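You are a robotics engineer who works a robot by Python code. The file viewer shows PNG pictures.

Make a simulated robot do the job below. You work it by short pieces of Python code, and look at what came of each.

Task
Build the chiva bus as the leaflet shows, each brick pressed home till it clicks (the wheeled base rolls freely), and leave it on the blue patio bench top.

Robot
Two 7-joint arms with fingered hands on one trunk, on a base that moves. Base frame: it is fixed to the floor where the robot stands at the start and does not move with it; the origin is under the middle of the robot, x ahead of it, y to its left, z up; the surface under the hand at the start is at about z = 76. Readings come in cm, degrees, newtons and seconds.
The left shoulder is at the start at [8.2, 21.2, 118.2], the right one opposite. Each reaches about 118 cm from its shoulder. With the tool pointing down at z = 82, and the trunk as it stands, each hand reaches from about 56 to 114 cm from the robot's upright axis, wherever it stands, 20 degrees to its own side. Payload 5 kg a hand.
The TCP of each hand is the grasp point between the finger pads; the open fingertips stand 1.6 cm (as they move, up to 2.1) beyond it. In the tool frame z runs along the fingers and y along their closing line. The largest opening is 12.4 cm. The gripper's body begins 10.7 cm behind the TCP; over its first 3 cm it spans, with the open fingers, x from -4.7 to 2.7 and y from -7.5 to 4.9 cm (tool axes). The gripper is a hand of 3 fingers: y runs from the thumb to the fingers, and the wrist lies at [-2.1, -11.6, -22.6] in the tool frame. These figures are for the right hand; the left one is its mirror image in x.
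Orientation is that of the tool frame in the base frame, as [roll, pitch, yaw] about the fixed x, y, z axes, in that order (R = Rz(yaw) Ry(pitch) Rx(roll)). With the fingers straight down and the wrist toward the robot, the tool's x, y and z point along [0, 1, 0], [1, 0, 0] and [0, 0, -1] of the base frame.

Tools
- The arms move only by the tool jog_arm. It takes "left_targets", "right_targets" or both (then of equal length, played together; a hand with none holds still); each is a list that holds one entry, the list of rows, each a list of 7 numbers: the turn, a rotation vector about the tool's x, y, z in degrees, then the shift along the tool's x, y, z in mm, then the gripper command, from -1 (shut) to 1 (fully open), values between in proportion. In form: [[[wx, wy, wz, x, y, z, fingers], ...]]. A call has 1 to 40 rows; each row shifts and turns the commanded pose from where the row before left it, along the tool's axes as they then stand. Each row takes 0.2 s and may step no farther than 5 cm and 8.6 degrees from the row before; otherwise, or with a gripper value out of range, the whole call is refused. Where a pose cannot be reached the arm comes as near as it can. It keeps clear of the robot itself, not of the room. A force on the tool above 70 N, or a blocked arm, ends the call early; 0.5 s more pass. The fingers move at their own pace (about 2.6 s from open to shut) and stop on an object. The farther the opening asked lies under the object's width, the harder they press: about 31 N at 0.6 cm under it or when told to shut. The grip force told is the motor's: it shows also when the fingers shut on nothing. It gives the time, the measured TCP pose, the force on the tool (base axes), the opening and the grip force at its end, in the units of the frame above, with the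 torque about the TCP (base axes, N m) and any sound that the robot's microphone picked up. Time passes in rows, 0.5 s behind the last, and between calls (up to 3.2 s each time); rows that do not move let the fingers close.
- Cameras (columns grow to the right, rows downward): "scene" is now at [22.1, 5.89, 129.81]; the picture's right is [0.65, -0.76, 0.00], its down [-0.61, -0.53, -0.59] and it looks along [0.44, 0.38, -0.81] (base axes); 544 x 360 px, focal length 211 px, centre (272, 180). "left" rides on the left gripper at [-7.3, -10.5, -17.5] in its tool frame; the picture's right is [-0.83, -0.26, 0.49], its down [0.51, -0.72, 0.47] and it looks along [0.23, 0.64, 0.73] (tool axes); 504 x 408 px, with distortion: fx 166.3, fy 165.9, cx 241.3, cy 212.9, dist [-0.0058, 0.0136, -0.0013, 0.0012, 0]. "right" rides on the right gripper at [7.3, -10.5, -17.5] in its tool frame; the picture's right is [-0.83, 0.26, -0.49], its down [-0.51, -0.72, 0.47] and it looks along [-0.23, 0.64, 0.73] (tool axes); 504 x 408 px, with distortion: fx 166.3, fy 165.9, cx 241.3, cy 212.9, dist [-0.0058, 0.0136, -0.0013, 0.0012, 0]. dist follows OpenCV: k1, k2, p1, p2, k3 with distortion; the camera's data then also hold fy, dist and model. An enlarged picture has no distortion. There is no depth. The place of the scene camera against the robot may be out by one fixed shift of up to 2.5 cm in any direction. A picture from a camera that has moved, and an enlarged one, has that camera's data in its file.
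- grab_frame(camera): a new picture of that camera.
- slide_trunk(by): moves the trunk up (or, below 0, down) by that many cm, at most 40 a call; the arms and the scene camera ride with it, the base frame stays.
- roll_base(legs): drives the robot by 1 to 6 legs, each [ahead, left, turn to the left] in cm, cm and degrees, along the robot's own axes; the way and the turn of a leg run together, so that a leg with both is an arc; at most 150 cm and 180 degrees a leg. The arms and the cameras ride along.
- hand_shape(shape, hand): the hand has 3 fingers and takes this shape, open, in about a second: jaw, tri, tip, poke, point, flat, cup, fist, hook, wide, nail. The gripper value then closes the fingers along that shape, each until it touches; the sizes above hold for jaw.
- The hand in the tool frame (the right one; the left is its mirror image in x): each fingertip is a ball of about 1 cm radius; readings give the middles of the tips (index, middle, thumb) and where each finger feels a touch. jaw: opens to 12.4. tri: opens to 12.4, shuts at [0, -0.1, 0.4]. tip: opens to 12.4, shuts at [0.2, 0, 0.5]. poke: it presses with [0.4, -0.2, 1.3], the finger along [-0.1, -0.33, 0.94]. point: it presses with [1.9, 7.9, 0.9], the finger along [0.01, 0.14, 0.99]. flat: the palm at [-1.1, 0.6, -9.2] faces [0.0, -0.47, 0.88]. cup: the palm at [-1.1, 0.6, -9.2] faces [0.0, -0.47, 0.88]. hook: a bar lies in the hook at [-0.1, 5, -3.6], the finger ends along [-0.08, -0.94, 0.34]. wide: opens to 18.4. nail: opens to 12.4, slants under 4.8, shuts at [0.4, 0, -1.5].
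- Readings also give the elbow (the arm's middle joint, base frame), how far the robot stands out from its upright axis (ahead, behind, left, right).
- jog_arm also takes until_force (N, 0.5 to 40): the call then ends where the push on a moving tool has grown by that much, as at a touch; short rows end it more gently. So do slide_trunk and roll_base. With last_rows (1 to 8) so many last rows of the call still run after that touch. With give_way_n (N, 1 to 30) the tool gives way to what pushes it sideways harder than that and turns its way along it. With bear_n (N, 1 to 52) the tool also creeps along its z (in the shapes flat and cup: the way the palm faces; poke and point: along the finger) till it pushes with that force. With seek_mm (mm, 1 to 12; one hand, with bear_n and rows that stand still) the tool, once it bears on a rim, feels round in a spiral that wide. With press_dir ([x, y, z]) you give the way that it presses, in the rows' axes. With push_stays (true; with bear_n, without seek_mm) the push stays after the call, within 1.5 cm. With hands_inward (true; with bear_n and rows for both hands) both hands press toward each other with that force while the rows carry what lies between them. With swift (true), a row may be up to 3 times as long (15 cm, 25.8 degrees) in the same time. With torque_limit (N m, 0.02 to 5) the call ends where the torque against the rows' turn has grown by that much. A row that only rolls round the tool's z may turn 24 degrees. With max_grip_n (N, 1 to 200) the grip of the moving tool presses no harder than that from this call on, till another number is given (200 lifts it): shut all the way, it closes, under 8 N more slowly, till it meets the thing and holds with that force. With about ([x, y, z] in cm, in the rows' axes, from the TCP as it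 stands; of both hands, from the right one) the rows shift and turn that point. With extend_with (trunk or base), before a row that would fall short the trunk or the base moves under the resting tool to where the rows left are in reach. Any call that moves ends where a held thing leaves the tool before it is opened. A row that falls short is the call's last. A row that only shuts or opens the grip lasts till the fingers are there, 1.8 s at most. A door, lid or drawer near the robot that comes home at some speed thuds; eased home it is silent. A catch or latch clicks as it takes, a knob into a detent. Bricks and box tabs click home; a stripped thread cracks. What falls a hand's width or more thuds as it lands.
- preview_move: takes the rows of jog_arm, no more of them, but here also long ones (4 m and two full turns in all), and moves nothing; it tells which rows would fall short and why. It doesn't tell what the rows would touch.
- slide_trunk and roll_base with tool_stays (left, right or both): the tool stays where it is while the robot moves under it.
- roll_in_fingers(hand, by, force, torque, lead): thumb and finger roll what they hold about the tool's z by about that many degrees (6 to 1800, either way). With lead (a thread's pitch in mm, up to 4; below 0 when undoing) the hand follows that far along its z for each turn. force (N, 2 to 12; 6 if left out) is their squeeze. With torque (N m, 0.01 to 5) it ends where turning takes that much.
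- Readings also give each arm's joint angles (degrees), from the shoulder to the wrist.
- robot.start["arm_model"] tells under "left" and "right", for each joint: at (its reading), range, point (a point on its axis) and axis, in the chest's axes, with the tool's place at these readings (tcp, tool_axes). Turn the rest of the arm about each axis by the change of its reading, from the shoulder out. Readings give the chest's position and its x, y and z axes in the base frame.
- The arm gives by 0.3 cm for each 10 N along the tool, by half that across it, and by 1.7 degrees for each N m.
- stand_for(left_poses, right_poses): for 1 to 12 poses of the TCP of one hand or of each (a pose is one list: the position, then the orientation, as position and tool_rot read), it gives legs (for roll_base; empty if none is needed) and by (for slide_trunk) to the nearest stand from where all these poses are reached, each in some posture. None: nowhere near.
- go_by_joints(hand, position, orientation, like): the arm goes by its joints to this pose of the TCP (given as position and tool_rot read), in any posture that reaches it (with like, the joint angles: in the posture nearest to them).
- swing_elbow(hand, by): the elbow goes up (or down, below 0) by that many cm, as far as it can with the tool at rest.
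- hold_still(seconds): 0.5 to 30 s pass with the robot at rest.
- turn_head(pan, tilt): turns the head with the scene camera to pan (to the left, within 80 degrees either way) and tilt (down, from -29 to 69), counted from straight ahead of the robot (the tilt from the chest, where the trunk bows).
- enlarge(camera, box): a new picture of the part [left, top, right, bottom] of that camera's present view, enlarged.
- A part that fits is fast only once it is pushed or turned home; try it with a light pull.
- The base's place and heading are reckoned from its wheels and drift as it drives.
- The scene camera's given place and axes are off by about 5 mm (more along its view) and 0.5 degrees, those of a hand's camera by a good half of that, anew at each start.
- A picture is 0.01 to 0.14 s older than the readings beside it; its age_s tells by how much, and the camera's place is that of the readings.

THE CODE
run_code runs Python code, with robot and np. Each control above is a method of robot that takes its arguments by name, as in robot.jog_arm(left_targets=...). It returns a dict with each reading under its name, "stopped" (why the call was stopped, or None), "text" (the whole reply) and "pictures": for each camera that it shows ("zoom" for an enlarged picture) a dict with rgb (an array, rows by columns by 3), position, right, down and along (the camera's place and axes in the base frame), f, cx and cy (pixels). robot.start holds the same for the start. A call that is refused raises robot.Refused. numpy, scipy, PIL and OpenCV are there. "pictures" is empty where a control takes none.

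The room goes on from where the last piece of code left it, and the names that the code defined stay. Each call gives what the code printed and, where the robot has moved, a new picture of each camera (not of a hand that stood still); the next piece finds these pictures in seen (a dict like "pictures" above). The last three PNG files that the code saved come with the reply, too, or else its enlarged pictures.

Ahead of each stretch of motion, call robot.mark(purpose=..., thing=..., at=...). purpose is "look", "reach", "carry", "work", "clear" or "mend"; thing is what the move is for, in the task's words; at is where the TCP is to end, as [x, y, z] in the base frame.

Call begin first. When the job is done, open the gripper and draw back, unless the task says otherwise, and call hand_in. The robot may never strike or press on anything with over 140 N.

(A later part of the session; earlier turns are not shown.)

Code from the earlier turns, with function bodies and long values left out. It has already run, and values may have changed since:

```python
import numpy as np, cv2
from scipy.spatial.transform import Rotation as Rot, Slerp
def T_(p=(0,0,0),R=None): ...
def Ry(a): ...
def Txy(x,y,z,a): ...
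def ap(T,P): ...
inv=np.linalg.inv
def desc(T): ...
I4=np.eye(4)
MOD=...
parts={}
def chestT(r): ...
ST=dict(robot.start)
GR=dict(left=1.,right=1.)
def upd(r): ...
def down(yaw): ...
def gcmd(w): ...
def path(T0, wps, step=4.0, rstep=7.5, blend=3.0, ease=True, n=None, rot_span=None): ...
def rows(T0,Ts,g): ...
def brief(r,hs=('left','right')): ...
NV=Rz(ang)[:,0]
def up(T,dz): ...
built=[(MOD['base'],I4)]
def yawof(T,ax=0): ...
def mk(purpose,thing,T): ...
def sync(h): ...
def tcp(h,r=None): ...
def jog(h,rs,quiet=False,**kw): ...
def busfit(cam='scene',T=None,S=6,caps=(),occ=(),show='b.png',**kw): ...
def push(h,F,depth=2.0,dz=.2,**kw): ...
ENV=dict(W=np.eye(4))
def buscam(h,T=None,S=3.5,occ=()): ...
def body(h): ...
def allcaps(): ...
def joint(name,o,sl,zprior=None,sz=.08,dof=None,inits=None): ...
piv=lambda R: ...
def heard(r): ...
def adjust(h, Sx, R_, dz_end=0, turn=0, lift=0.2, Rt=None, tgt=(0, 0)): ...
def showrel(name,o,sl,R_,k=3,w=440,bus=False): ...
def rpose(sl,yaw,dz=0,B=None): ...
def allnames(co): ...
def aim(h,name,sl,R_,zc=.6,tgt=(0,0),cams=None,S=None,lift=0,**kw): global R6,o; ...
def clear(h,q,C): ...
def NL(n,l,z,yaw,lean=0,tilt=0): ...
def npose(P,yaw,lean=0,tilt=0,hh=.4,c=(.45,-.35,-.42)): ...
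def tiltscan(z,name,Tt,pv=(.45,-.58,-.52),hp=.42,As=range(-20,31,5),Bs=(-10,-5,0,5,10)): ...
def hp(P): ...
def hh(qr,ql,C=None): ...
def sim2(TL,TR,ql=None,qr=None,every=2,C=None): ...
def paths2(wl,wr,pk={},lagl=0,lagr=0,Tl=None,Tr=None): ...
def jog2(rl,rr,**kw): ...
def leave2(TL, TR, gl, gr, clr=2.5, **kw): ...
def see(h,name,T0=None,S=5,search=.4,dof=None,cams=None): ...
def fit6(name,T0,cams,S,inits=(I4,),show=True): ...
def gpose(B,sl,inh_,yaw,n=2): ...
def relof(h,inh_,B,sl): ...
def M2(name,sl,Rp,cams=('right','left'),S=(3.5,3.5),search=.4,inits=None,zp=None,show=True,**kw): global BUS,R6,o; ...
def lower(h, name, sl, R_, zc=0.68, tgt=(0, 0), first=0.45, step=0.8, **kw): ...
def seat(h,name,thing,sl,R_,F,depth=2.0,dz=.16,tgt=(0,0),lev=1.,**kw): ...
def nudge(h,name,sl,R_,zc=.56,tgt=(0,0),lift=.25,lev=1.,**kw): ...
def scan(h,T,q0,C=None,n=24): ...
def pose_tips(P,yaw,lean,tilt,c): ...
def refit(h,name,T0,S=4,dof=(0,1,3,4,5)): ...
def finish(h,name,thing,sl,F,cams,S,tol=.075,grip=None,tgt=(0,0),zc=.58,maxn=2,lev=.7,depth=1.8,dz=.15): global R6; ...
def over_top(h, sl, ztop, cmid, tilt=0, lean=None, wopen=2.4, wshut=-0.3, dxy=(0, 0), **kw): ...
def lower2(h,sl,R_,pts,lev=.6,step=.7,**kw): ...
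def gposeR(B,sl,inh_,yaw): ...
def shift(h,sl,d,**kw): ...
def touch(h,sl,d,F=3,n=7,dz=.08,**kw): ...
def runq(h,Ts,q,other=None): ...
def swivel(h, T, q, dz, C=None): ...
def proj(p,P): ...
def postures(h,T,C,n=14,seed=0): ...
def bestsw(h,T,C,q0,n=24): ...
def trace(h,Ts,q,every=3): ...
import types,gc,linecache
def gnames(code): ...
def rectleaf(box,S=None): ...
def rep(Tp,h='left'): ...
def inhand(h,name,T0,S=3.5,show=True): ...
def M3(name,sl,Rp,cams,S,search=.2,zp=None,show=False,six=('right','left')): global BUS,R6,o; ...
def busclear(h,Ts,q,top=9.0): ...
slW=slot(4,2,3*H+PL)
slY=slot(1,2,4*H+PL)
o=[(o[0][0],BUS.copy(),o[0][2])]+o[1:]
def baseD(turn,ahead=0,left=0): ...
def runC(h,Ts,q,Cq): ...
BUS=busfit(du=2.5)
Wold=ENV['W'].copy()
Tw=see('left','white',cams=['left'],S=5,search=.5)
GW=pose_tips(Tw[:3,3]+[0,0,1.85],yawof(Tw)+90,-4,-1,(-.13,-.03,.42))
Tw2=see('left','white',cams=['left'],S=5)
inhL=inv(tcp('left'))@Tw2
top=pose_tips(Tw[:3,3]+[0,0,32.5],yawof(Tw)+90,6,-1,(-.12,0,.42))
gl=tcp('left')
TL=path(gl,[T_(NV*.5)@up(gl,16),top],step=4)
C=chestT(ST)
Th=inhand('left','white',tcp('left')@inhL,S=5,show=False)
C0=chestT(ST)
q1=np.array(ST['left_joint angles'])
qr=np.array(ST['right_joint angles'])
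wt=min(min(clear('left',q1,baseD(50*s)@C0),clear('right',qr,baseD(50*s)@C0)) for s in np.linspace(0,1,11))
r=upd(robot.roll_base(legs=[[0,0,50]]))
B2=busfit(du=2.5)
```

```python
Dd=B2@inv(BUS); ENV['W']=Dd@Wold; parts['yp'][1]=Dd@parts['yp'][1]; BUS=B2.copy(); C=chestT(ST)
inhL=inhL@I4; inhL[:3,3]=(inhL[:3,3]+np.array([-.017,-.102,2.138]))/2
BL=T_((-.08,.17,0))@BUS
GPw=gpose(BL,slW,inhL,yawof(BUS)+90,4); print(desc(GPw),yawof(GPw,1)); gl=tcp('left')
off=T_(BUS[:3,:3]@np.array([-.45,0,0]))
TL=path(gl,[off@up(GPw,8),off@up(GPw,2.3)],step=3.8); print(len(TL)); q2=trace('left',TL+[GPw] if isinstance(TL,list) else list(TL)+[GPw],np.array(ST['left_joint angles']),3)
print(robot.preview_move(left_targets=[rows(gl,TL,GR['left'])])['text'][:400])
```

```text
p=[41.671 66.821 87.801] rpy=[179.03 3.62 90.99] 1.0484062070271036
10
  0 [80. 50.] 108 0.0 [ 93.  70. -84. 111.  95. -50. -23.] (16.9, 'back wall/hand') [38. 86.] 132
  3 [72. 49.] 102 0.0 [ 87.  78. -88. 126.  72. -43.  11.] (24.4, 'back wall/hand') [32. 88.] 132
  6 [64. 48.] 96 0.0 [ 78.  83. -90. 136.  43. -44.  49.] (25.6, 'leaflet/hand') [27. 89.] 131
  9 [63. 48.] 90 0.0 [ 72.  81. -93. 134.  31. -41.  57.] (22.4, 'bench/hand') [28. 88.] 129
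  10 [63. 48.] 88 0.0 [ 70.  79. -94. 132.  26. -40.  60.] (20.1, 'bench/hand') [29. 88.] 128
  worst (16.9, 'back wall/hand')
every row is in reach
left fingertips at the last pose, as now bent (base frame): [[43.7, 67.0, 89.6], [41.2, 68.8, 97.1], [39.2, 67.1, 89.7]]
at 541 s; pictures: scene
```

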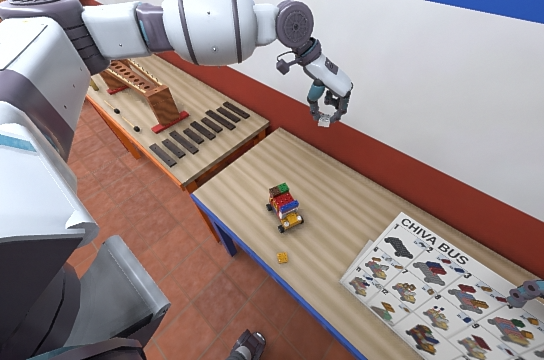

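```python
mk('carry','white 2x2 brick',GPw)
r=jog('left',rows(gl,TL,GR['left']))
BUS=buscam('left',BL); Rp=relof('left',inhL,BUS,slW); Rp=Rp@Txy(0,0,0,-90*round(yawof(Rp)/90)); print(desc(Rp))
R6=M3('white',slW,Rp,('left','scene','right'),(3.5,8,8),search=.32,show=True,six=())
```

```text
t=544.0 stopped=None
 left p=[41.77, 67.17, 90.0] rot=[178.9, 3.7, 91.0] F=[1.5, 0.5, -0.6] M=[0.03, 0.0, -0.03] w=2.69 gf=18.0 tips=[[-0.14, 2.22, 0.43], [1.12, -0.28, -7.16], [-0.1, -2.35, 0.24]] q=[73.5, 80.4, -95.3, 133.9, 29.4, -40.6, 58.5] elbow=[-4.87, 92.74, 129.06]
  # left_touch: [[-0.23, 1.55, 0.51], -, [-0.12, -1.56, 0.28]]
  # left joints allow a turn about the tool's z of: [20.0, -120.0]
bus left p=[41.750 66.646 79.174] rpy=[0.00 0.00 -90.98] 0.57
p=[-0.348 -0.016 2.076] rpy=[0.15 -0.10 0.05]
left rel [-0.31 -0.03  2.08] yaw 2.7 sc 0.66 0.63 | bus p=[41.748 66.645 79.174] rpy=[0.00 0.00 -90.97] dxy/dz [ 0.32 -0.55]
scene rel [-0.35 -0.04  2.08] yaw 2.8 sc 0.72 0.53 | bus p=[41.708 66.528 79.174] rpy=[0.00 0.00 -91.00] dxy/dz [ 0.51 -0.34]
right rel [-0.53 -0.16  2.08] yaw 2.8 sc 0.77 0.62 | bus p=[41.575 66.645 79.174] rpy=[0.00 0.00 -91.01] dxy/dz [1.57 0.35]
  joint p=[-0.304 -0.106 2.233] rpy=[-0.00 0.65 2.75] 0.715
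at 544 s; pictures: scene, left, left_m.png, scene_m.png, right_m.png
```

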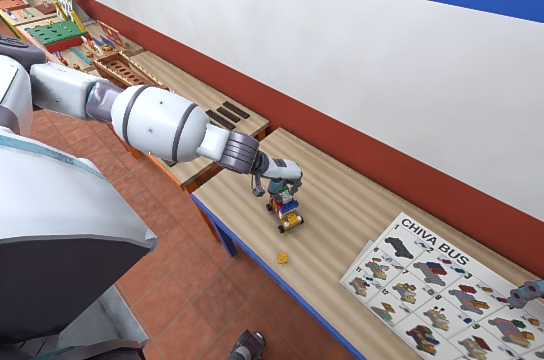

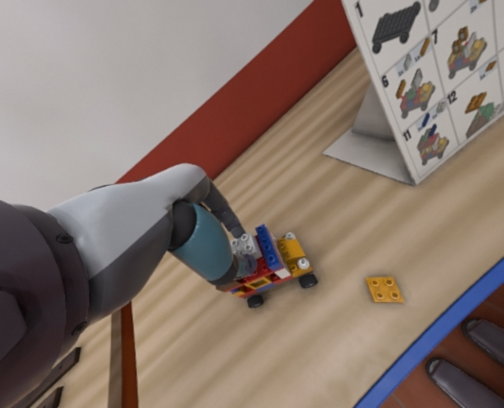

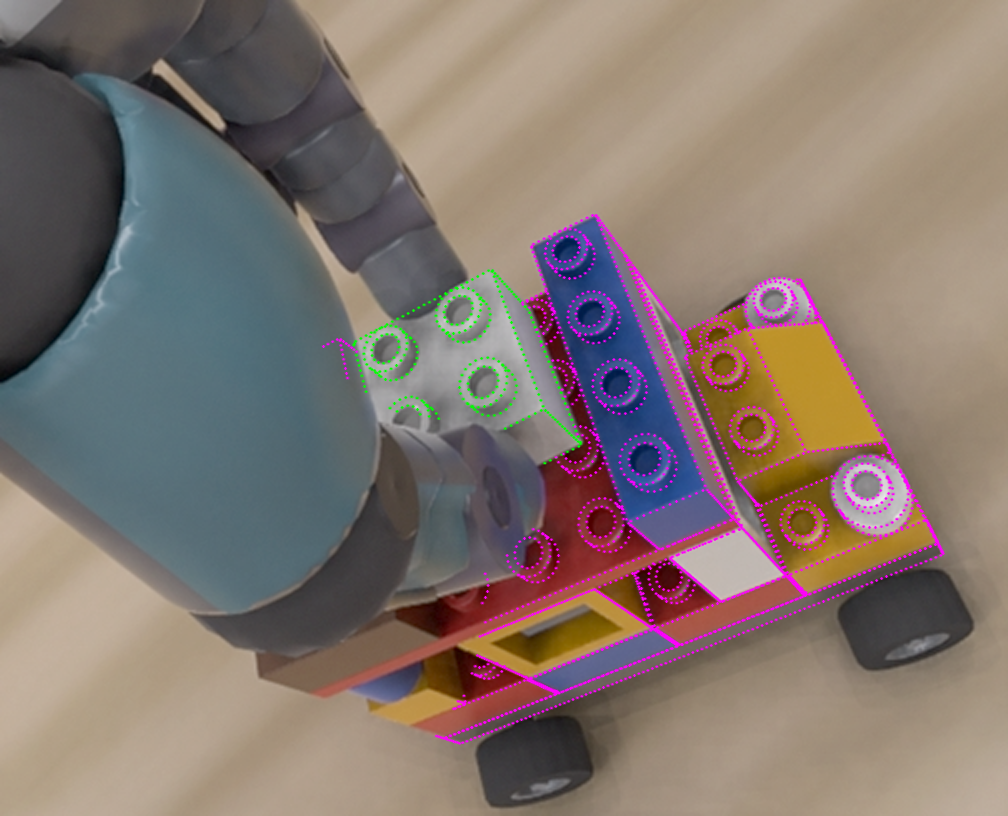

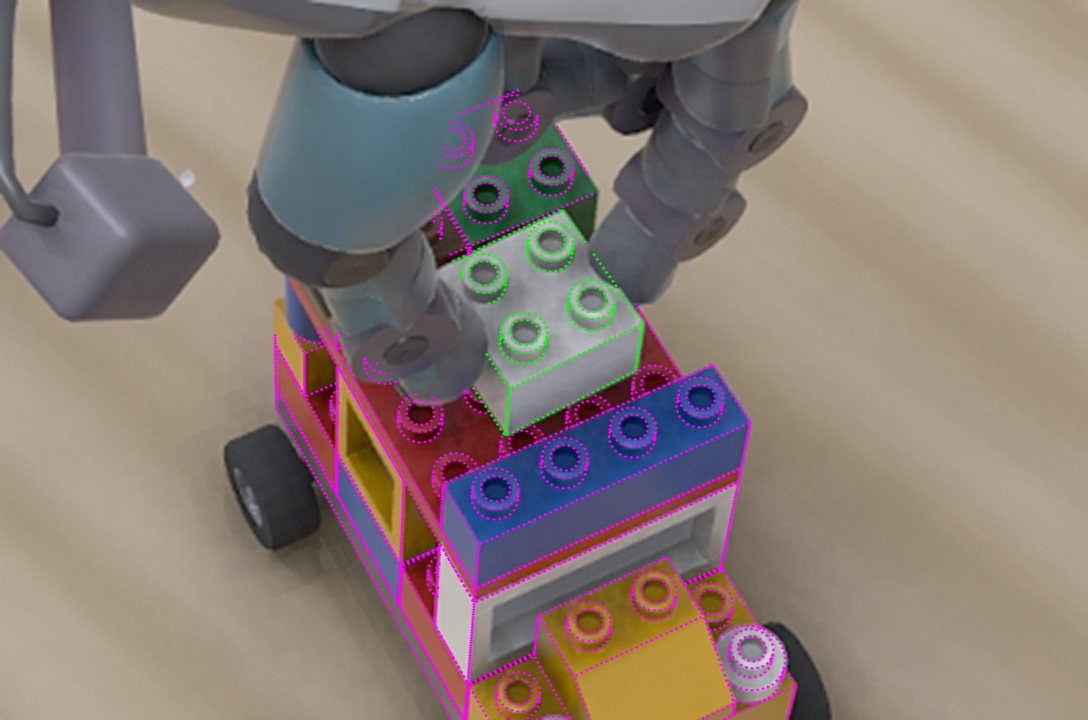

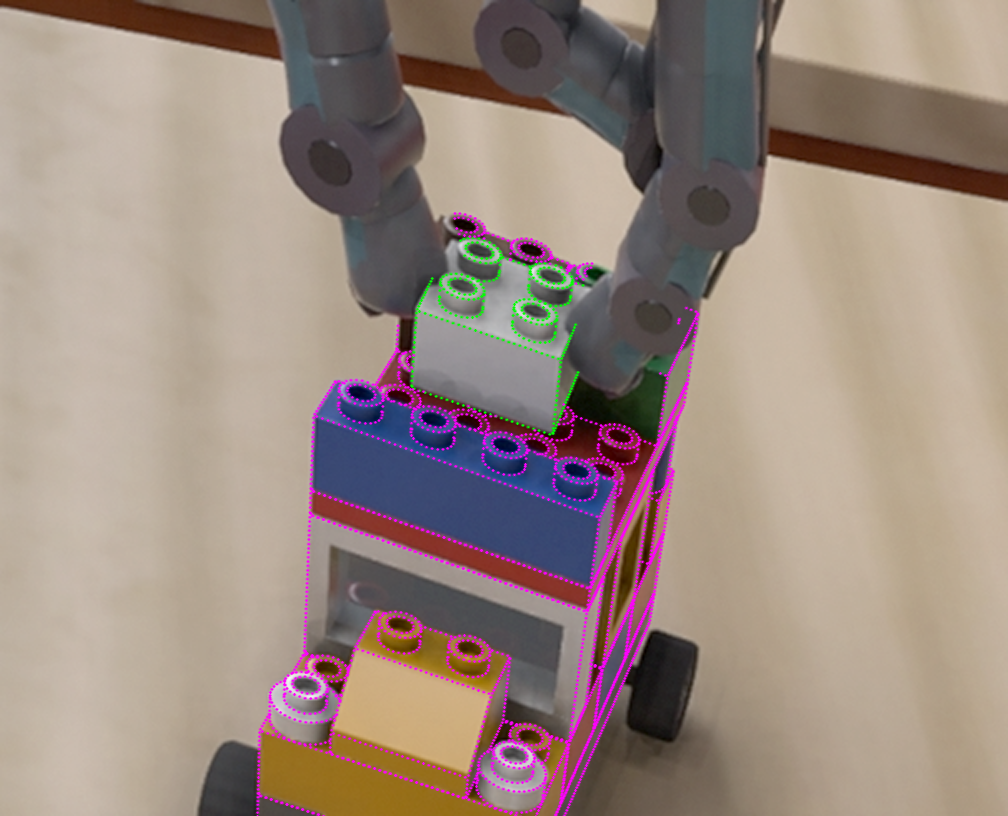

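```python
o=[(o[0][0],BUS.copy(),o[0][2])]+o[1:]
rs,g0,Sx=lower2('left',slW,R6,[(-.27,0,1.7),(-.15,0,1.0),(-.03,0,.64)],lev=.5,step=.5)
r=jog('left',rs)
R6=M3('white',slW,Txy(0,0,.63,0),('left','scene','right'),(4,9,9),search=.2,show=False,six=()); showrel('white',o,slW,R6,k=2,bus=False)
```

```text
every row is in reach
left fingertips at the last pose, as now bent (base frame): [[43.9, 66.6, 88.0], [41.3, 68.6, 95.5], [39.3, 66.9, 88.1]]
t=545.2 stopped=None
 left p=[41.8, 66.98, 88.49] rot=[179.1, 4.0, 88.4] F=[0.0, -0.3, -0.6] M=[-0.03, 0.0, 0.01] w=2.69 gf=17.9 tips=[[-0.14, 2.22, 0.43], [1.12, -0.28, -7.16], [0.04, -2.36, 0.37]] q=[72.8, 79.5, -95.8, 132.1, 30.1, -38.0, 55.5] elbow=[-4.12, 92.98, 128.88]
  # left_touch: [[-0.23, 1.43, 0.53], -, [-0.02, -1.61, 0.28]]
  # left joints allow a turn about the tool's z of: [20.0, -120.0]
left rel [-0.14  0.07  0.63] yaw -1.3 sc 0.68 0.64 | bus p=[41.597 66.601 79.174] rpy=[0.00 0.00 -90.99] dxy/dz [ 0.3  -0.56]
scene rel [-0.18  0.1   0.63] yaw -1.6 sc 0.75 0.51 | bus p=[41.695 66.526 79.174] rpy=[0.00 0.00 -90.92] dxy/dz [ 0.5  -0.33]
right rel [-0.31  0.    0.63] yaw -1.3 sc 0.78 0.61 | bus p=[41.577 66.648 79.174] rpy=[0.00 0.00 -90.96] dxy/dz [1.5  0.33]
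  joint p=[-0.143 0.023 0.728] rpy=[-0.48 0.59 -1.22] 0.73
at 545 s; pictures: scene, left, a.png
```

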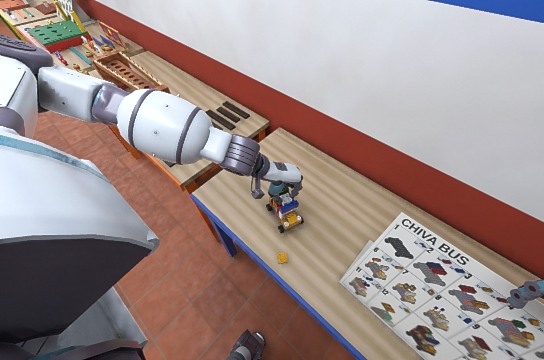

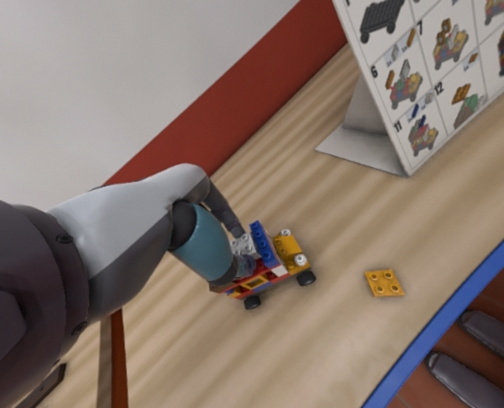

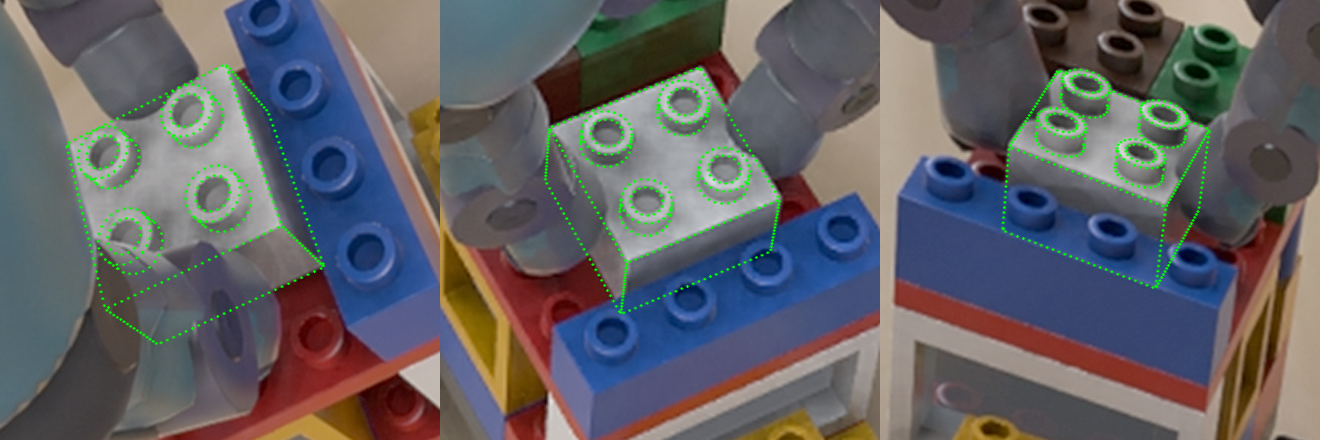

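```python
mk('work','white 2x2 brick',GPw)
Sx=BUS@slW; g0=tcp('left'); g1=Sx@Txy(.13,-.03,-.12,1.0)@inv(Sx)@g0
r=jog('left',rows(g0,[g1,g1]+[up(g1,-.08*k) for k in range(1,9)],GR['left']),until_force=5); print(heard(r))
R6=M3('white',slW,Txy(0,0,.35,0),('left','scene','right'),(4,9,9),search=.16,show=False,six=())
```

```text
t=547.4 stopped=stopped in row 8 (left hand): the force on the tool changed by as much as was asked; the commanded pose now lies on the row's line, as far along as the tool got
 left p=[41.64, 66.85, 88.11] rot=[179.0, 3.9, 89.3] F=[-0.1, 0.3, 1.6] M=[-0.05, -0.04, 0.0] w=2.71 gf=18.2 tips=[[-0.14, 2.22, 0.43], [1.12, -0.28, -7.16], [0.04, -2.36, 0.37]] q=[71.9, 79.4, -95.6, 132.2, 28.3, -38.5, 57.5] elbow=[-3.95, 92.48, 128.65]
  # left_touch: [[-0.16, 1.53, 0.52], -, [-0.01, -1.56, 0.34]]
  # left joints allow a turn about the tool's z of: [20.0, -120.0]
  # stopped in row 8 (left hand): the force on the tool changed by as much as was asked; the commanded pose now lies on the row's line, as far along as the tool got
[]
left rel [-0.16 -0.14  0.35] yaw -0.3 sc 0.73 0.64 | bus p=[41.639 66.610 79.174] rpy=[0.00 0.00 -91.08] dxy/dz [ 0.31 -0.56]
scene rel [-0.19 -0.11  0.35] yaw -0.6 sc 0.77 0.52 | bus p=[41.701 66.443 79.174] rpy=[0.00 0.00 -90.98] dxy/dz [ 0.49 -0.33]
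right rel [-0.26 -0.17  0.35] yaw -0.7 sc 0.77 0.6 | bus p=[41.568 66.558 79.174] rpy=[0.00 0.00 -90.90] dxy/dz [1.49 0.33]
  joint p=[-0.207 -0.160 0.401] rpy=[-0.29 1.17 -0.31] 0.763
at 547 s; pictures: scene, left, 1805_zoom.png, 1807_zoom.png, 1809_zoom.png
```

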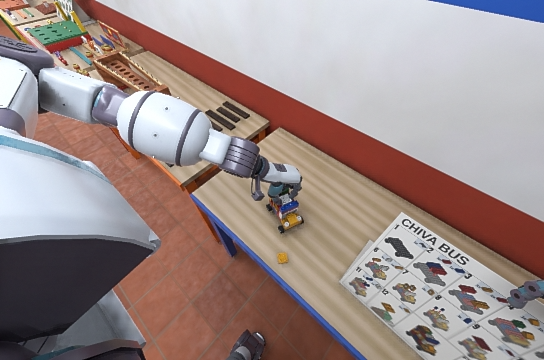

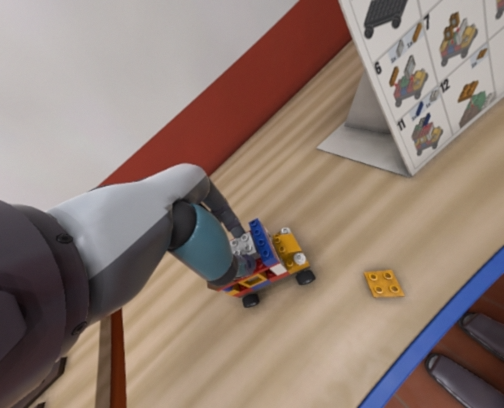

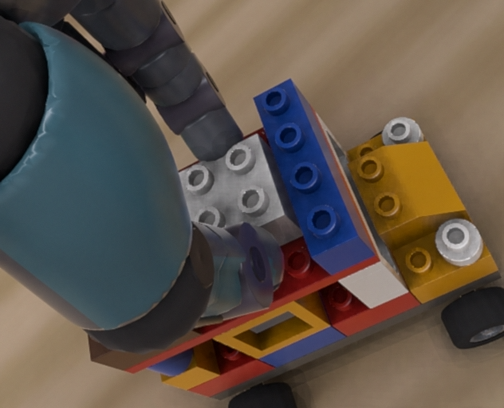

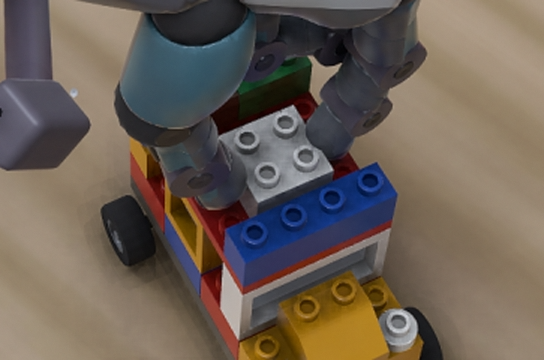

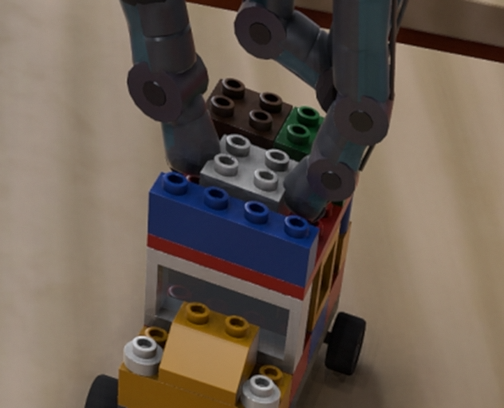

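```python
Sx=BUS@slW; g0=tcp('left'); A=Sx[:3,:3]
g1=T_(A@np.array([.03,.02,.17]))@g0; g2=T_(A@np.array([.19,.15,.17]))@g0
r=jog('left',rows(g0,[g1,g2],GR['left']))
R6=M3('white',slW,Txy(0,0,.55,0),('left','scene','right'),(4,9,9),search=.2,show=False,six=())
```

```text
t=548.2 stopped=None
 left p=[41.72, 66.6, 88.26] rot=[179.1, 3.9, 89.3] F=[-0.9, 0.0, -0.2] M=[0.01, 0.02, -0.01] w=2.7 gf=17.8 tips=[[-0.14, 2.22, 0.43], [1.12, -0.28, -7.16], [0.04, -2.36, 0.37]] q=[71.9, 79.2, -95.4, 132.4, 28.4, -38.9, 57.7] elbow=[-3.88, 92.63, 128.18]
  # left_touch: [[-0.22, 1.49, 0.46], -, [-0.05, -1.54, 0.35]]
  # left joints allow a turn about the tool's z of: [20.0, -120.0]
left rel [-0.02 -0.02  0.55] yaw -0.5 sc 0.71 0.66 | bus p=[41.737 66.458 79.174] rpy=[0.00 0.00 -90.90] dxy/dz [ 0.31 -0.56]
scene rel [-0.01  0.01  0.55] yaw -0.2 sc 0.76 0.49 | bus p=[41.701 66.331 79.174] rpy=[0.00 0.00 -90.93] dxy/dz [ 0.49 -0.33]
right rel [-0.   -0.01  0.55] yaw -0.5 sc 0.78 0.6 | bus p=[41.579 66.430 79.174] rpy=[0.00 0.00 -90.95] dxy/dz [1.49 0.33]
  joint p=[-0.037 -0.010 0.540] rpy=[-0.05 0.37 -0.39] 0.759
at 548 s; pictures: scene, 1814_zoom.png, 1816_zoom.png, 1818_zoom.png
```

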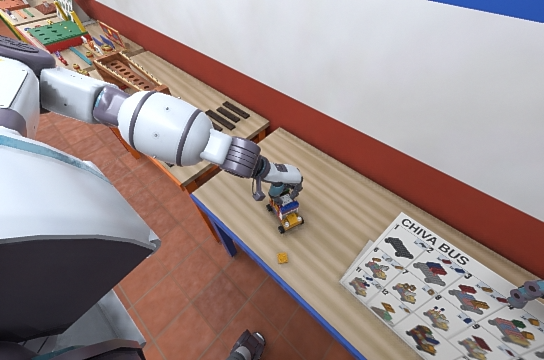

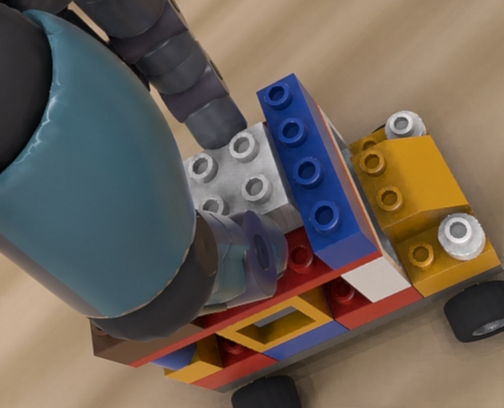

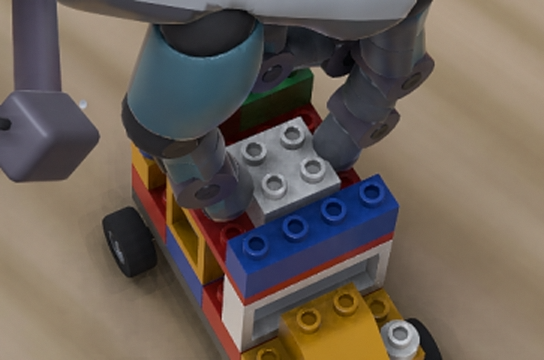

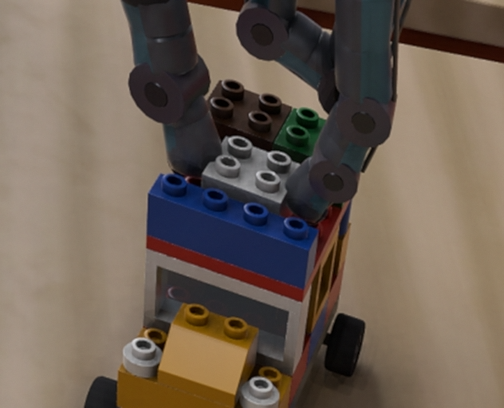

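```python
Sx=BUS@slW; g0=tcp('left'); A=Sx[:3,:3]
g1=T_(A@np.array([.02,.02,-.14]))@g0; g2=T_(A@np.array([.03,.03,-.28]))@g0
r=jog('left',rows(g0,[g1,g2],GR['left']))
R6=M3('white',slW,Txy(0,0,.3,0),('left','scene','right'),(4,9,9),search=.2,show=False,six=())
```

```text
t=548.8 stopped=None
 left p=[41.84, 66.5, 88.11] rot=[179.1, 3.9, 89.3] F=[-2.1, -0.2, 2.3] M=[-0.01, 0.06, 0.02] w=2.71 gf=17.7 tips=[[-0.17, 2.11, 0.49], [1.12, -0.28, -7.16], [0.04, -2.36, 0.37]] q=[71.7, 78.9, -95.4, 132.2, 28.1, -38.9, 57.9] elbow=[-3.66, 92.63, 128.33]
  # left_touch: [[-0.14, 1.46, 0.47], -, [0.01, -1.6, 0.26]]
  # left joints allow a turn about the tool's z of: [20.0, -120.0]
left rel [-0.04  0.04  0.3 ] yaw -0.1 sc 0.73 0.66 | bus p=[41.610 66.521 79.174] rpy=[0.00 0.00 -90.81] dxy/dz [ 0.3  -0.56]
scene rel [-0.04  0.04  0.3 ] yaw -0.2 sc 0.77 0.51 | bus p=[41.715 66.290 79.174] rpy=[0.00 0.00 -90.94] dxy/dz [ 0.49 -0.33]
right rel [-0.08  0.    0.3 ] yaw -0.4 sc 0.79 0.61 | bus p=[41.587 66.407 79.174] rpy=[0.00 0.00 -90.99] dxy/dz [1.48 0.33]
  joint p=[-0.037 0.003 0.339] rpy=[-0.39 0.28 0.05] 0.768
at 549 s; pictures: scene, 1823_zoom.png, 1825_zoom.png, 1827_zoom.png
```

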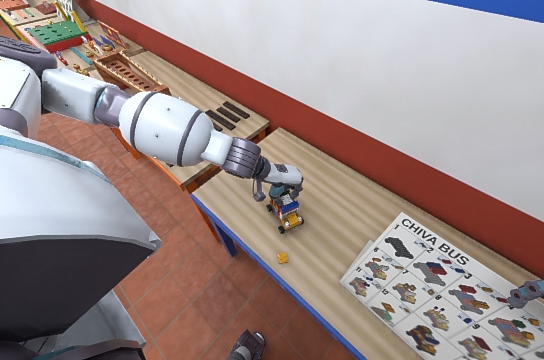

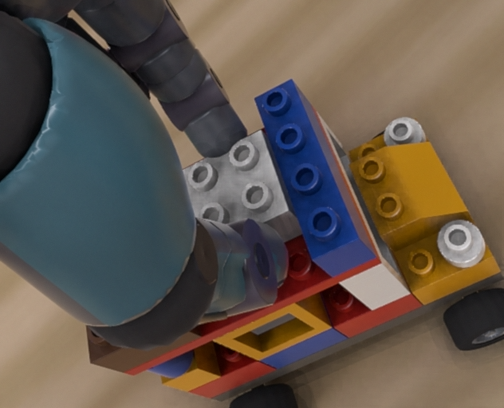

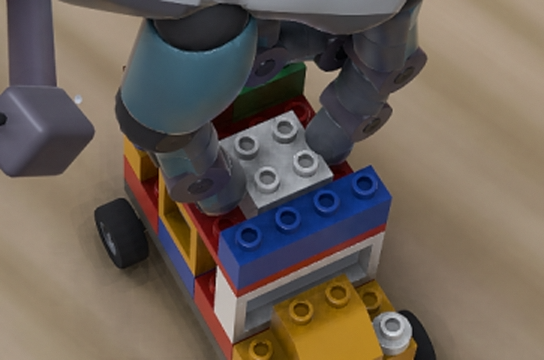

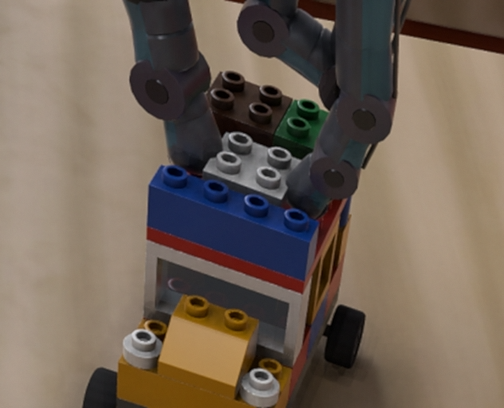

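```python
r=push('left',25,depth=1.8,dz=.14,max_grip_n=20); print(heard(r))
R6=M3('white',slW,Txy(0,0,.05,0),('left','scene','right'),(4,9,9),search=.16,show=False,six=())
```

```text
t=551.8 stopped=stopped in row 12 (left hand): the force on the tool changed by as much as was asked; the commanded pose now lies on the row's line, as far along as the tool got
 left p=[41.87, 66.62, 87.66] rot=[179.2, 3.9, 89.4] F=[-2.6, -0.6, 4.8] M=[0.02, 0.06, 0.05] w=2.82 gf=19.7 tips=[[-0.23, 2.14, 0.53], [1.12, -0.28, -7.16], [-0.11, -2.46, 0.38]] q=[71.1, 78.5, -95.0, 131.9, 27.9, -39.1, 58.0] elbow=[-3.58, 92.75, 128.06]
  # left_touch: [[-0.27, 1.45, 0.57], -, [-0.12, -1.67, 0.32]]
  # left joints allow a turn about the tool's z of: [20.0, -120.0]
  # heard: click
  # stopped in row 12 (left hand): the force on the tool changed by as much as was asked; the commanded pose now lies on the row's line, as far along as the tool got
['heard: click']
left rel [0.   0.01 0.05] yaw -0.7 sc 0.77 0.65 | bus p=[41.659 66.331 79.174] rpy=[0.00 0.00 -90.96] dxy/dz [ 0.3  -0.55]
scene rel [0.01 0.01 0.05] yaw -0.9 sc 0.77 0.5 | bus p=[41.757 66.139 79.174] rpy=[0.00 0.00 -91.16] dxy/dz [ 0.49 -0.33]
right rel [0.08 0.03 0.05] yaw 0.2 sc 0.77 0.6 | bus p=[41.633 66.258 79.174] rpy=[0.00 0.00 -91.27] dxy/dz [1.46 0.33]
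  joint p=[-0.023 -0.002 -0.005] rpy=[-0.52 0.39 -0.06] 0.781
at 552 s; pictures: scene, left, 1832_zoom.png, 1834_zoom.png, 1836_zoom.png
```

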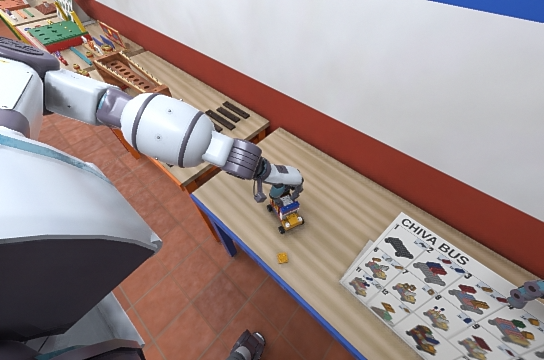

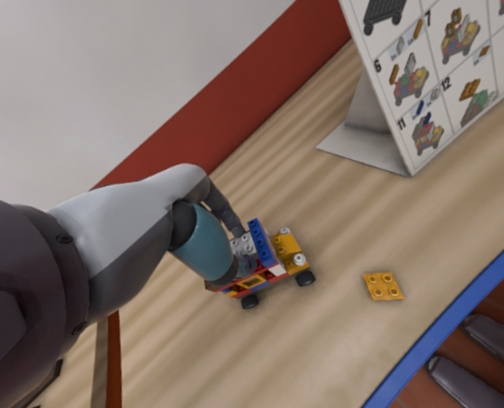

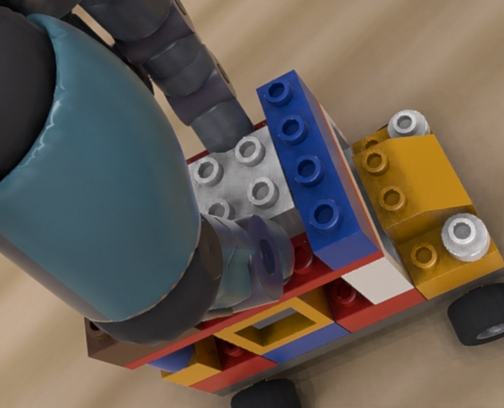

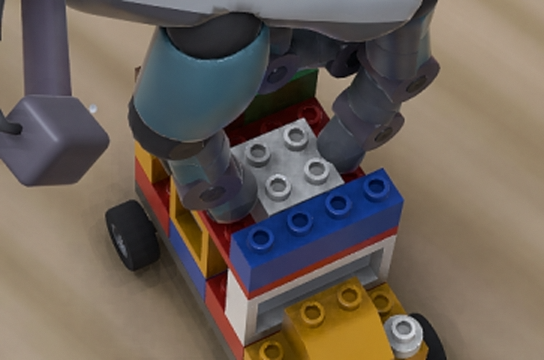

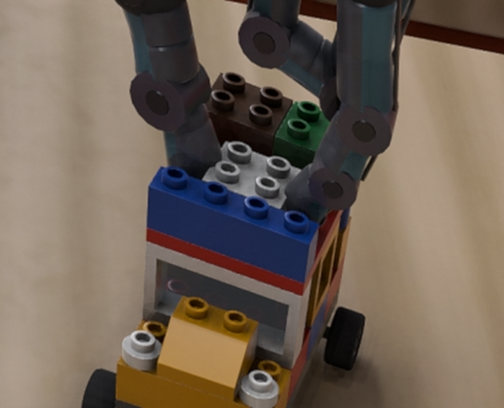

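```python
built.append((MOD[parts['white'][0]],slW))
Ty=see('left','yp',cams=['left','scene'],S=6,search=.6); parts['yp'][1]=Ty
CNl=(-.37,-.1,-.47)
GY=pose_tips(Ty[:3,3],yawof(Ty)+90,-1,-1.5,CNl); print(desc(GY))
C=chestT(ST); gl=tcp('left'); ql=np.array(ST['left_joint angles'])
TL=path(gl,[up(gl,4.5),up(GY,13),up(GY,6)],step=3.5,blend=2.5); q2=trace('left',TL,ql,3); print(busclear('left',TL[3:],ql))
print(np.round([(inv(BUS)@T)[:3,3] for T in TL],1).tolist())
q3=trace('left',path(TL[-1],[GY]),q2,5)
Gy2=gpose(BUS,slY,inv(GY)@Ty,yawof(BUS),4); q4=trace('left',path(GY,[up(GY,12),up(Gy2,4),Gy2]),q3,4)
```

```text
left yp p=[33.273 53.146 75.971] rpy=[0.00 0.00 -107.75] 0.74 d [-0.12  0.17] | free z: 0.01
scene yp p=[33.384 52.999 75.971] rpy=[0.00 0.00 -108.19] 0.78 d [-0.01  0.03] | free z: 0.06
p=[33.491 53.456 75.498] rpy=[178.50 1.00 72.25]
  0 [63. 47.] 89 0.0 [ 72.  80. -95. 133.  30. -40.  57.] (21.7, 'bench/hand') [29. 88.] 129
  3 [57. 43.] 91 0.0 [ 71.  80. -96. 141.  26. -42.  55.] (20.9, 'leaflet/hand') [28. 88.] 129
  6 [51. 38.] 88 0.5 [  74.   76. -110.  144.   12.  -43.   58.] (17.4, 'leaflet/hand') [31. 87.] 127
  9 [50. 38.] 81 0.0 [  68.   72. -110.  139.    2.  -42.   63.] (13.8, 'bench/hand') [33. 86.] 124
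  worst (13.8, 'bench/hand')
(4.1, 'hand')
[[-0.2, 0.1, 10.2], [0.4, -0.3, 12.5], [2.8, -1.7, 12.2], [5.4, -3.3, 11.5], [8.1, -5.0, 10.7], [10.8, -6.6, 10.0], [12.7, -7.8, 8.5], [13.0, -8.0, 5.6], [13.0, -8.0, 3.3], [13.0, -8.0, 2.3]]
  0 [50. 38.] 80 0.0 [  66.   70. -110.  136.   -1.  -41.   65.] (11.9, 'bench/hand') [33. 86.] 123
  2 [50. 38.] 75 0.0 [  62.   68. -110.  132.   -5.  -39.   68.] (7.8, 'bench/hand') [34. 85.] 120
  worst (7.8, 'bench/hand')
  0 [50. 38.] 77 0.0 [  64.   69. -110.  134.   -3.  -40.   67.] (9.7, 'bench/hand') [34. 85.] 121
  4 [52. 40.] 88 0.0 [  80.   78. -112.  141.   25.  -34.   40.] (18.0, 'leaflet/hand') [30. 88.] 129
  8 [58. 45.] 89 0.0 [  95.   77. -116.  127.   94.  -32.  -41.] (20.9, 'leaflet/hand') [32. 88.] 132
  12 [63. 50.] 91 0.0 [  95.   71. -109.  112.  120.  -55.  -84.] (23.0, 'bench/hand') [37. 86.] 131
  15 [65. 51.] 87 0.0 [  93.   67. -110.  105.  121.  -58.  -93.] (19.3, 'bench/hand') [40. 85.] 130
  worst (9.7, 'bench/hand')
at 552 s; pictures: left_m.png, scene_m.png
```

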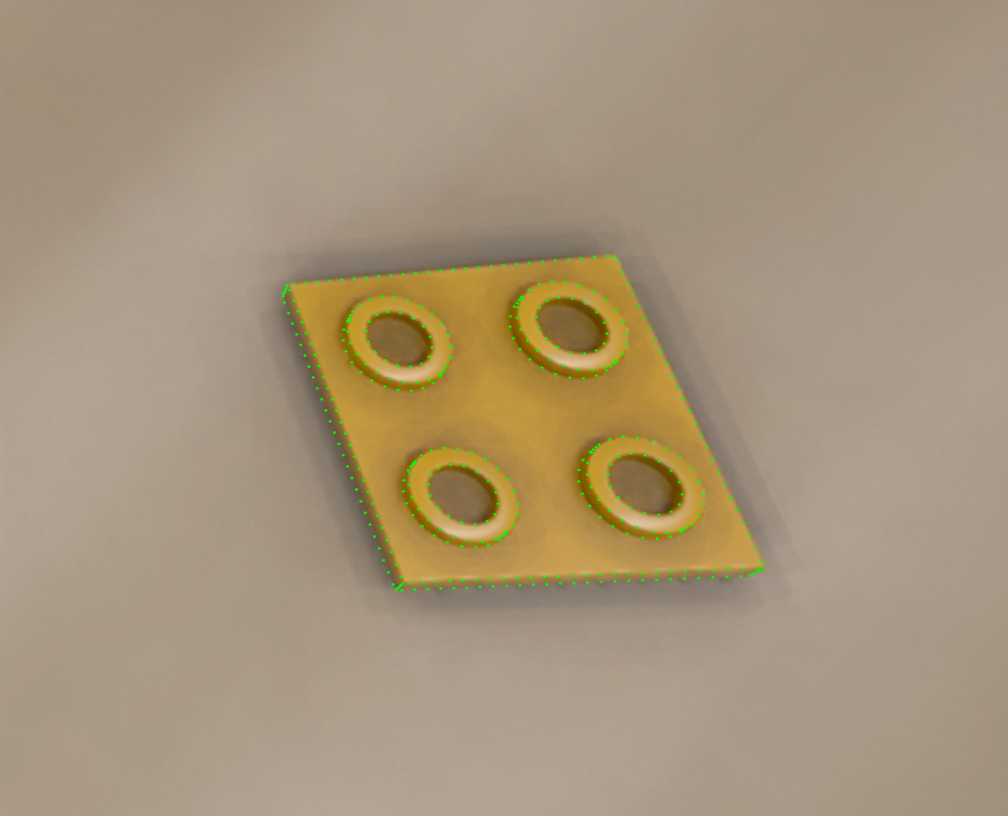

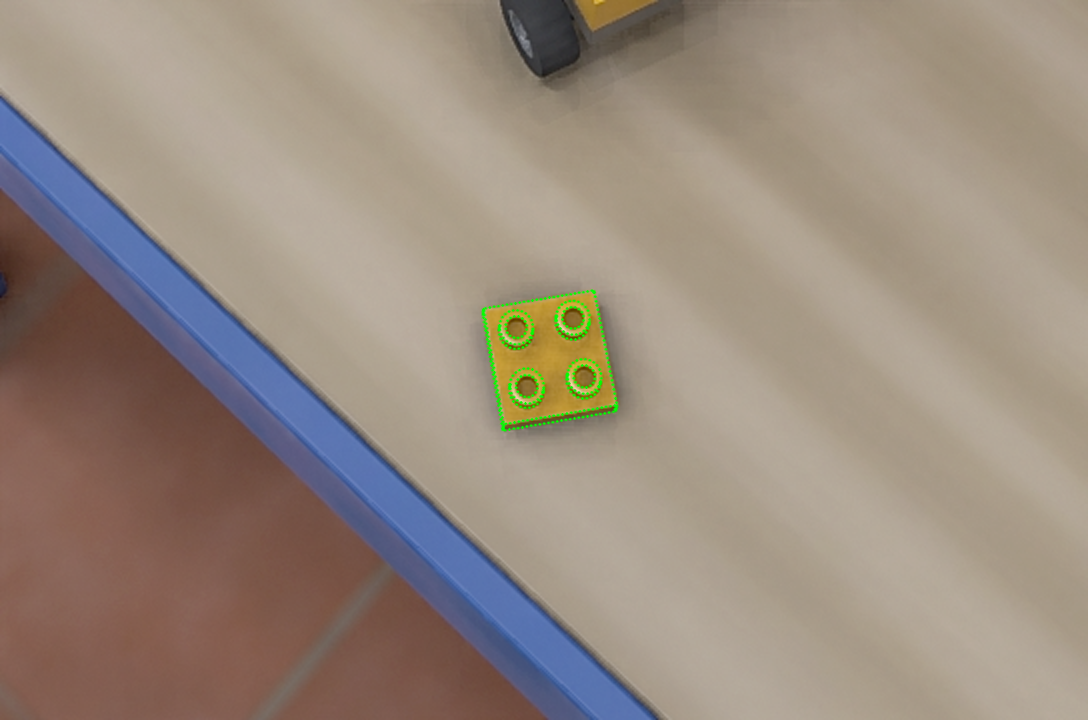

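```python
Rm=(Rot.from_matrix(GY[:3,:3])).as_matrix()
wl_=[up(gl,4.3),T_(ap(BUS,np.array([8,-1,11.5])),down(-10)@Ry(-2)),T_(ap(BUS,np.array([12.5,-4.5,7])),Rm),up(GY,5.5)]
TL=path(gl,wl_,step=3.5,blend=2.5); q2=trace('left',TL,ql,3); print(busclear('left',TL[3:],ql))
mk('reach','yellow 2x2 plate',GY)
r=jog('left',rows(gl,[T_((-.05,0,.2))@gl],GR['left'])+[[0,0,0,0,0,0,gcmd(3.9)]])
gl=tcp('left'); TL=path(gl,wl_,step=3.5,blend=2.5)
r=jog('left',rows(gl,TL,np.array([gcmd(3.9)]*2+[gcmd(9)]*(len(TL)-2))))
r=upd(robot.hand_shape(shape='nail',hand='left')); GR['left']=1; sync('left')
Ty=see('left','yp',cams=['left'],S=5,search=.4); parts['yp'][1]=Ty
```

```text
0 [63. 47.] 89 0.0 [ 72.  80. -94. 133.  30. -40.  57.] (21.8, 'bench/hand') [29. 88.] 129
  3 [59. 41.] 91 0.0 [ 72.  75. -95. 140.  28. -46.  54.] (17.9, 'leaflet/hand') [32. 87.] 127
  6 [52. 38.] 84 0.0 [ 62.  72. -99. 140.  10. -43.  56.] (15.3, 'leaflet/hand') [32. 86.] 123
  8 [50. 38.] 81 0.0 [  58.   72. -100.  138.    4.  -41.   59.] (13.3, 'bench/hand') [31. 86.] 122
  worst (13.3, 'bench/hand')
(3.9, 'hand')
Traceback (most recent call last):
  File "code293", line 5, in <module>
    r=jog('left',rows(gl,[T_((-.05,0,.2))@gl],GR['left'])+[[0,0,0,0,0,0,gcmd(3.9)]])
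TypeError: 'numpy.ndarray' object is not callable
at 554 s; pictures: scene, left
```

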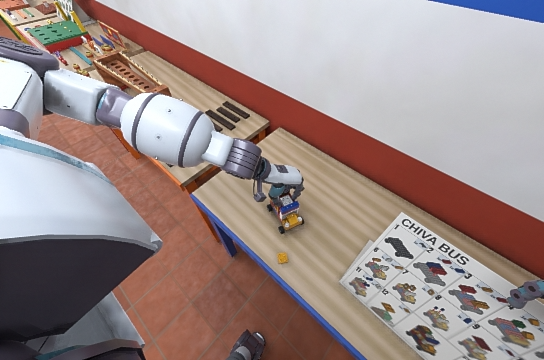

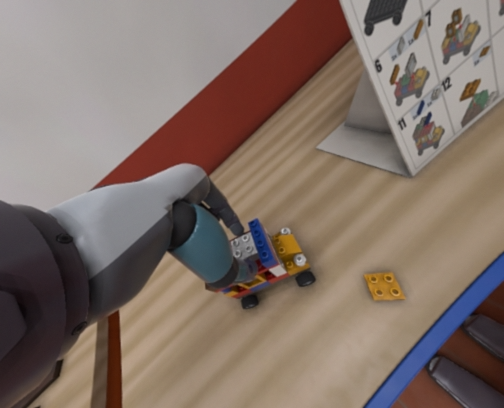

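```python
RYm=Rm.copy()
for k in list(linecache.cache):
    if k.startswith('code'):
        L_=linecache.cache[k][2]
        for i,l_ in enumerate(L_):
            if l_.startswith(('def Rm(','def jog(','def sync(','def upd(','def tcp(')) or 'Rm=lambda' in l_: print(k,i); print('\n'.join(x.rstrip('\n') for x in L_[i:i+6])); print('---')
print(ST['time'],ST['left_gripper_width'],GR)
```

```text
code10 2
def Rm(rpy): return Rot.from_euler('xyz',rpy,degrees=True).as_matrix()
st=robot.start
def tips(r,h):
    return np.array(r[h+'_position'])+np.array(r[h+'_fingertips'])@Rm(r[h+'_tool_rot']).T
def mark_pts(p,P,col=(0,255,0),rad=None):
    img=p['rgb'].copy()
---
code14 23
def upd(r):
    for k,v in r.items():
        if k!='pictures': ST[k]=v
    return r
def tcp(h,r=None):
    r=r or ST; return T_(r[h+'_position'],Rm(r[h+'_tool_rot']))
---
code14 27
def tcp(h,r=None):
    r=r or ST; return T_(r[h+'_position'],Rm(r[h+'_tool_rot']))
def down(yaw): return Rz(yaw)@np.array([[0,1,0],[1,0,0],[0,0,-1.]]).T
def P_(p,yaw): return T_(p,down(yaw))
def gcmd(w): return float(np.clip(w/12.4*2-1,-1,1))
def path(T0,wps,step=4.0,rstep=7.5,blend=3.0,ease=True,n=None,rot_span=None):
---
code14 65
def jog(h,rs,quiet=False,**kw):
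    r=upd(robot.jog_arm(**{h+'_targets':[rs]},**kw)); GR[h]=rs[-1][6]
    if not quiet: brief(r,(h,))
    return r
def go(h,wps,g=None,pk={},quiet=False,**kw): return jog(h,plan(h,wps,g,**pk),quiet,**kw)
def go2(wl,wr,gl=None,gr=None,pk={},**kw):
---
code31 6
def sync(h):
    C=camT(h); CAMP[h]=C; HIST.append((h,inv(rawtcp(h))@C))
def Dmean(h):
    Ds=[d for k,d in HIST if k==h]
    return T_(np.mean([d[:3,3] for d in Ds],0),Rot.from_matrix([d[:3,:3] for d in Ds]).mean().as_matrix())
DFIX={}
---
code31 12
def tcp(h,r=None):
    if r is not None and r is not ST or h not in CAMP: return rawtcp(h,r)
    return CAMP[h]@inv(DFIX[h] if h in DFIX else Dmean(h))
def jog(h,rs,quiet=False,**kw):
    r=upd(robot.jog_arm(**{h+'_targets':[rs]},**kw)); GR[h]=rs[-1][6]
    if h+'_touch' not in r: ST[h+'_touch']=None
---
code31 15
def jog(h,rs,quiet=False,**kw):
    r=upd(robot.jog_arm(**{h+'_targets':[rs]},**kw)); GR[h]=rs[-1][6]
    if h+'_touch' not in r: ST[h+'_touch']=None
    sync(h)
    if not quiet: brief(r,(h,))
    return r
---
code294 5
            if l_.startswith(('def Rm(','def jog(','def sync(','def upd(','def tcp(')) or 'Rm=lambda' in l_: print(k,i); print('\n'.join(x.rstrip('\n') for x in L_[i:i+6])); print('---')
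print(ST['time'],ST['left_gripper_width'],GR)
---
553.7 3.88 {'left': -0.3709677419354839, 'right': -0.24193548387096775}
at 554 s; pictures: none, as the robot has not moved
```

```python
exec(linecache.cache['code10'][2][2]); sync('left')
gl=tcp('left'); print(desc(gl)); wl_[0]=up(gl,4.2); TL=path(gl,wl_,step=3.5,blend=2.5)
r=jog('left',rows(gl,TL,np.array([gcmd(3.9)]*2+[gcmd(9)]*(len(TL)-2))))
r=upd(robot.hand_shape(shape='nail',hand='left')); GR['left']=1; sync('left')
Ty=see('left','yp',cams=['left'],S=5,search=.4); parts['yp'][1]=Ty
```

```text
p=[42.055 66.589 87.669] rpy=[178.98 4.01 89.27]
t=556.0 stopped=None
 left p=[33.22, 53.36, 80.93] rot=[178.4, 1.2, 72.2] F=[-0.2, -0.7, -0.5] M=[-0.01, 0.01, 0.01] w=8.99 gf=0.1 tips=[[0.08, 5.38, 0.56], [1.35, -0.41, -5.77], [-0.02, -5.59, 0.42]] q=[58.1, 72.3, -100.4, 138.1, 3.1, -41.2, 59.6] elbow=[-1.9, 91.56, 121.9]
  # left joints allow a turn about the tool's z of: [50.0, -80.0]
left yp p=[33.350 53.013 75.971] rpy=[0.00 0.00 -107.86] 0.68 d [ 0.08 -0.13] | free z: -0.15
at 557 s; pictures: scene, left, left_m.png
```

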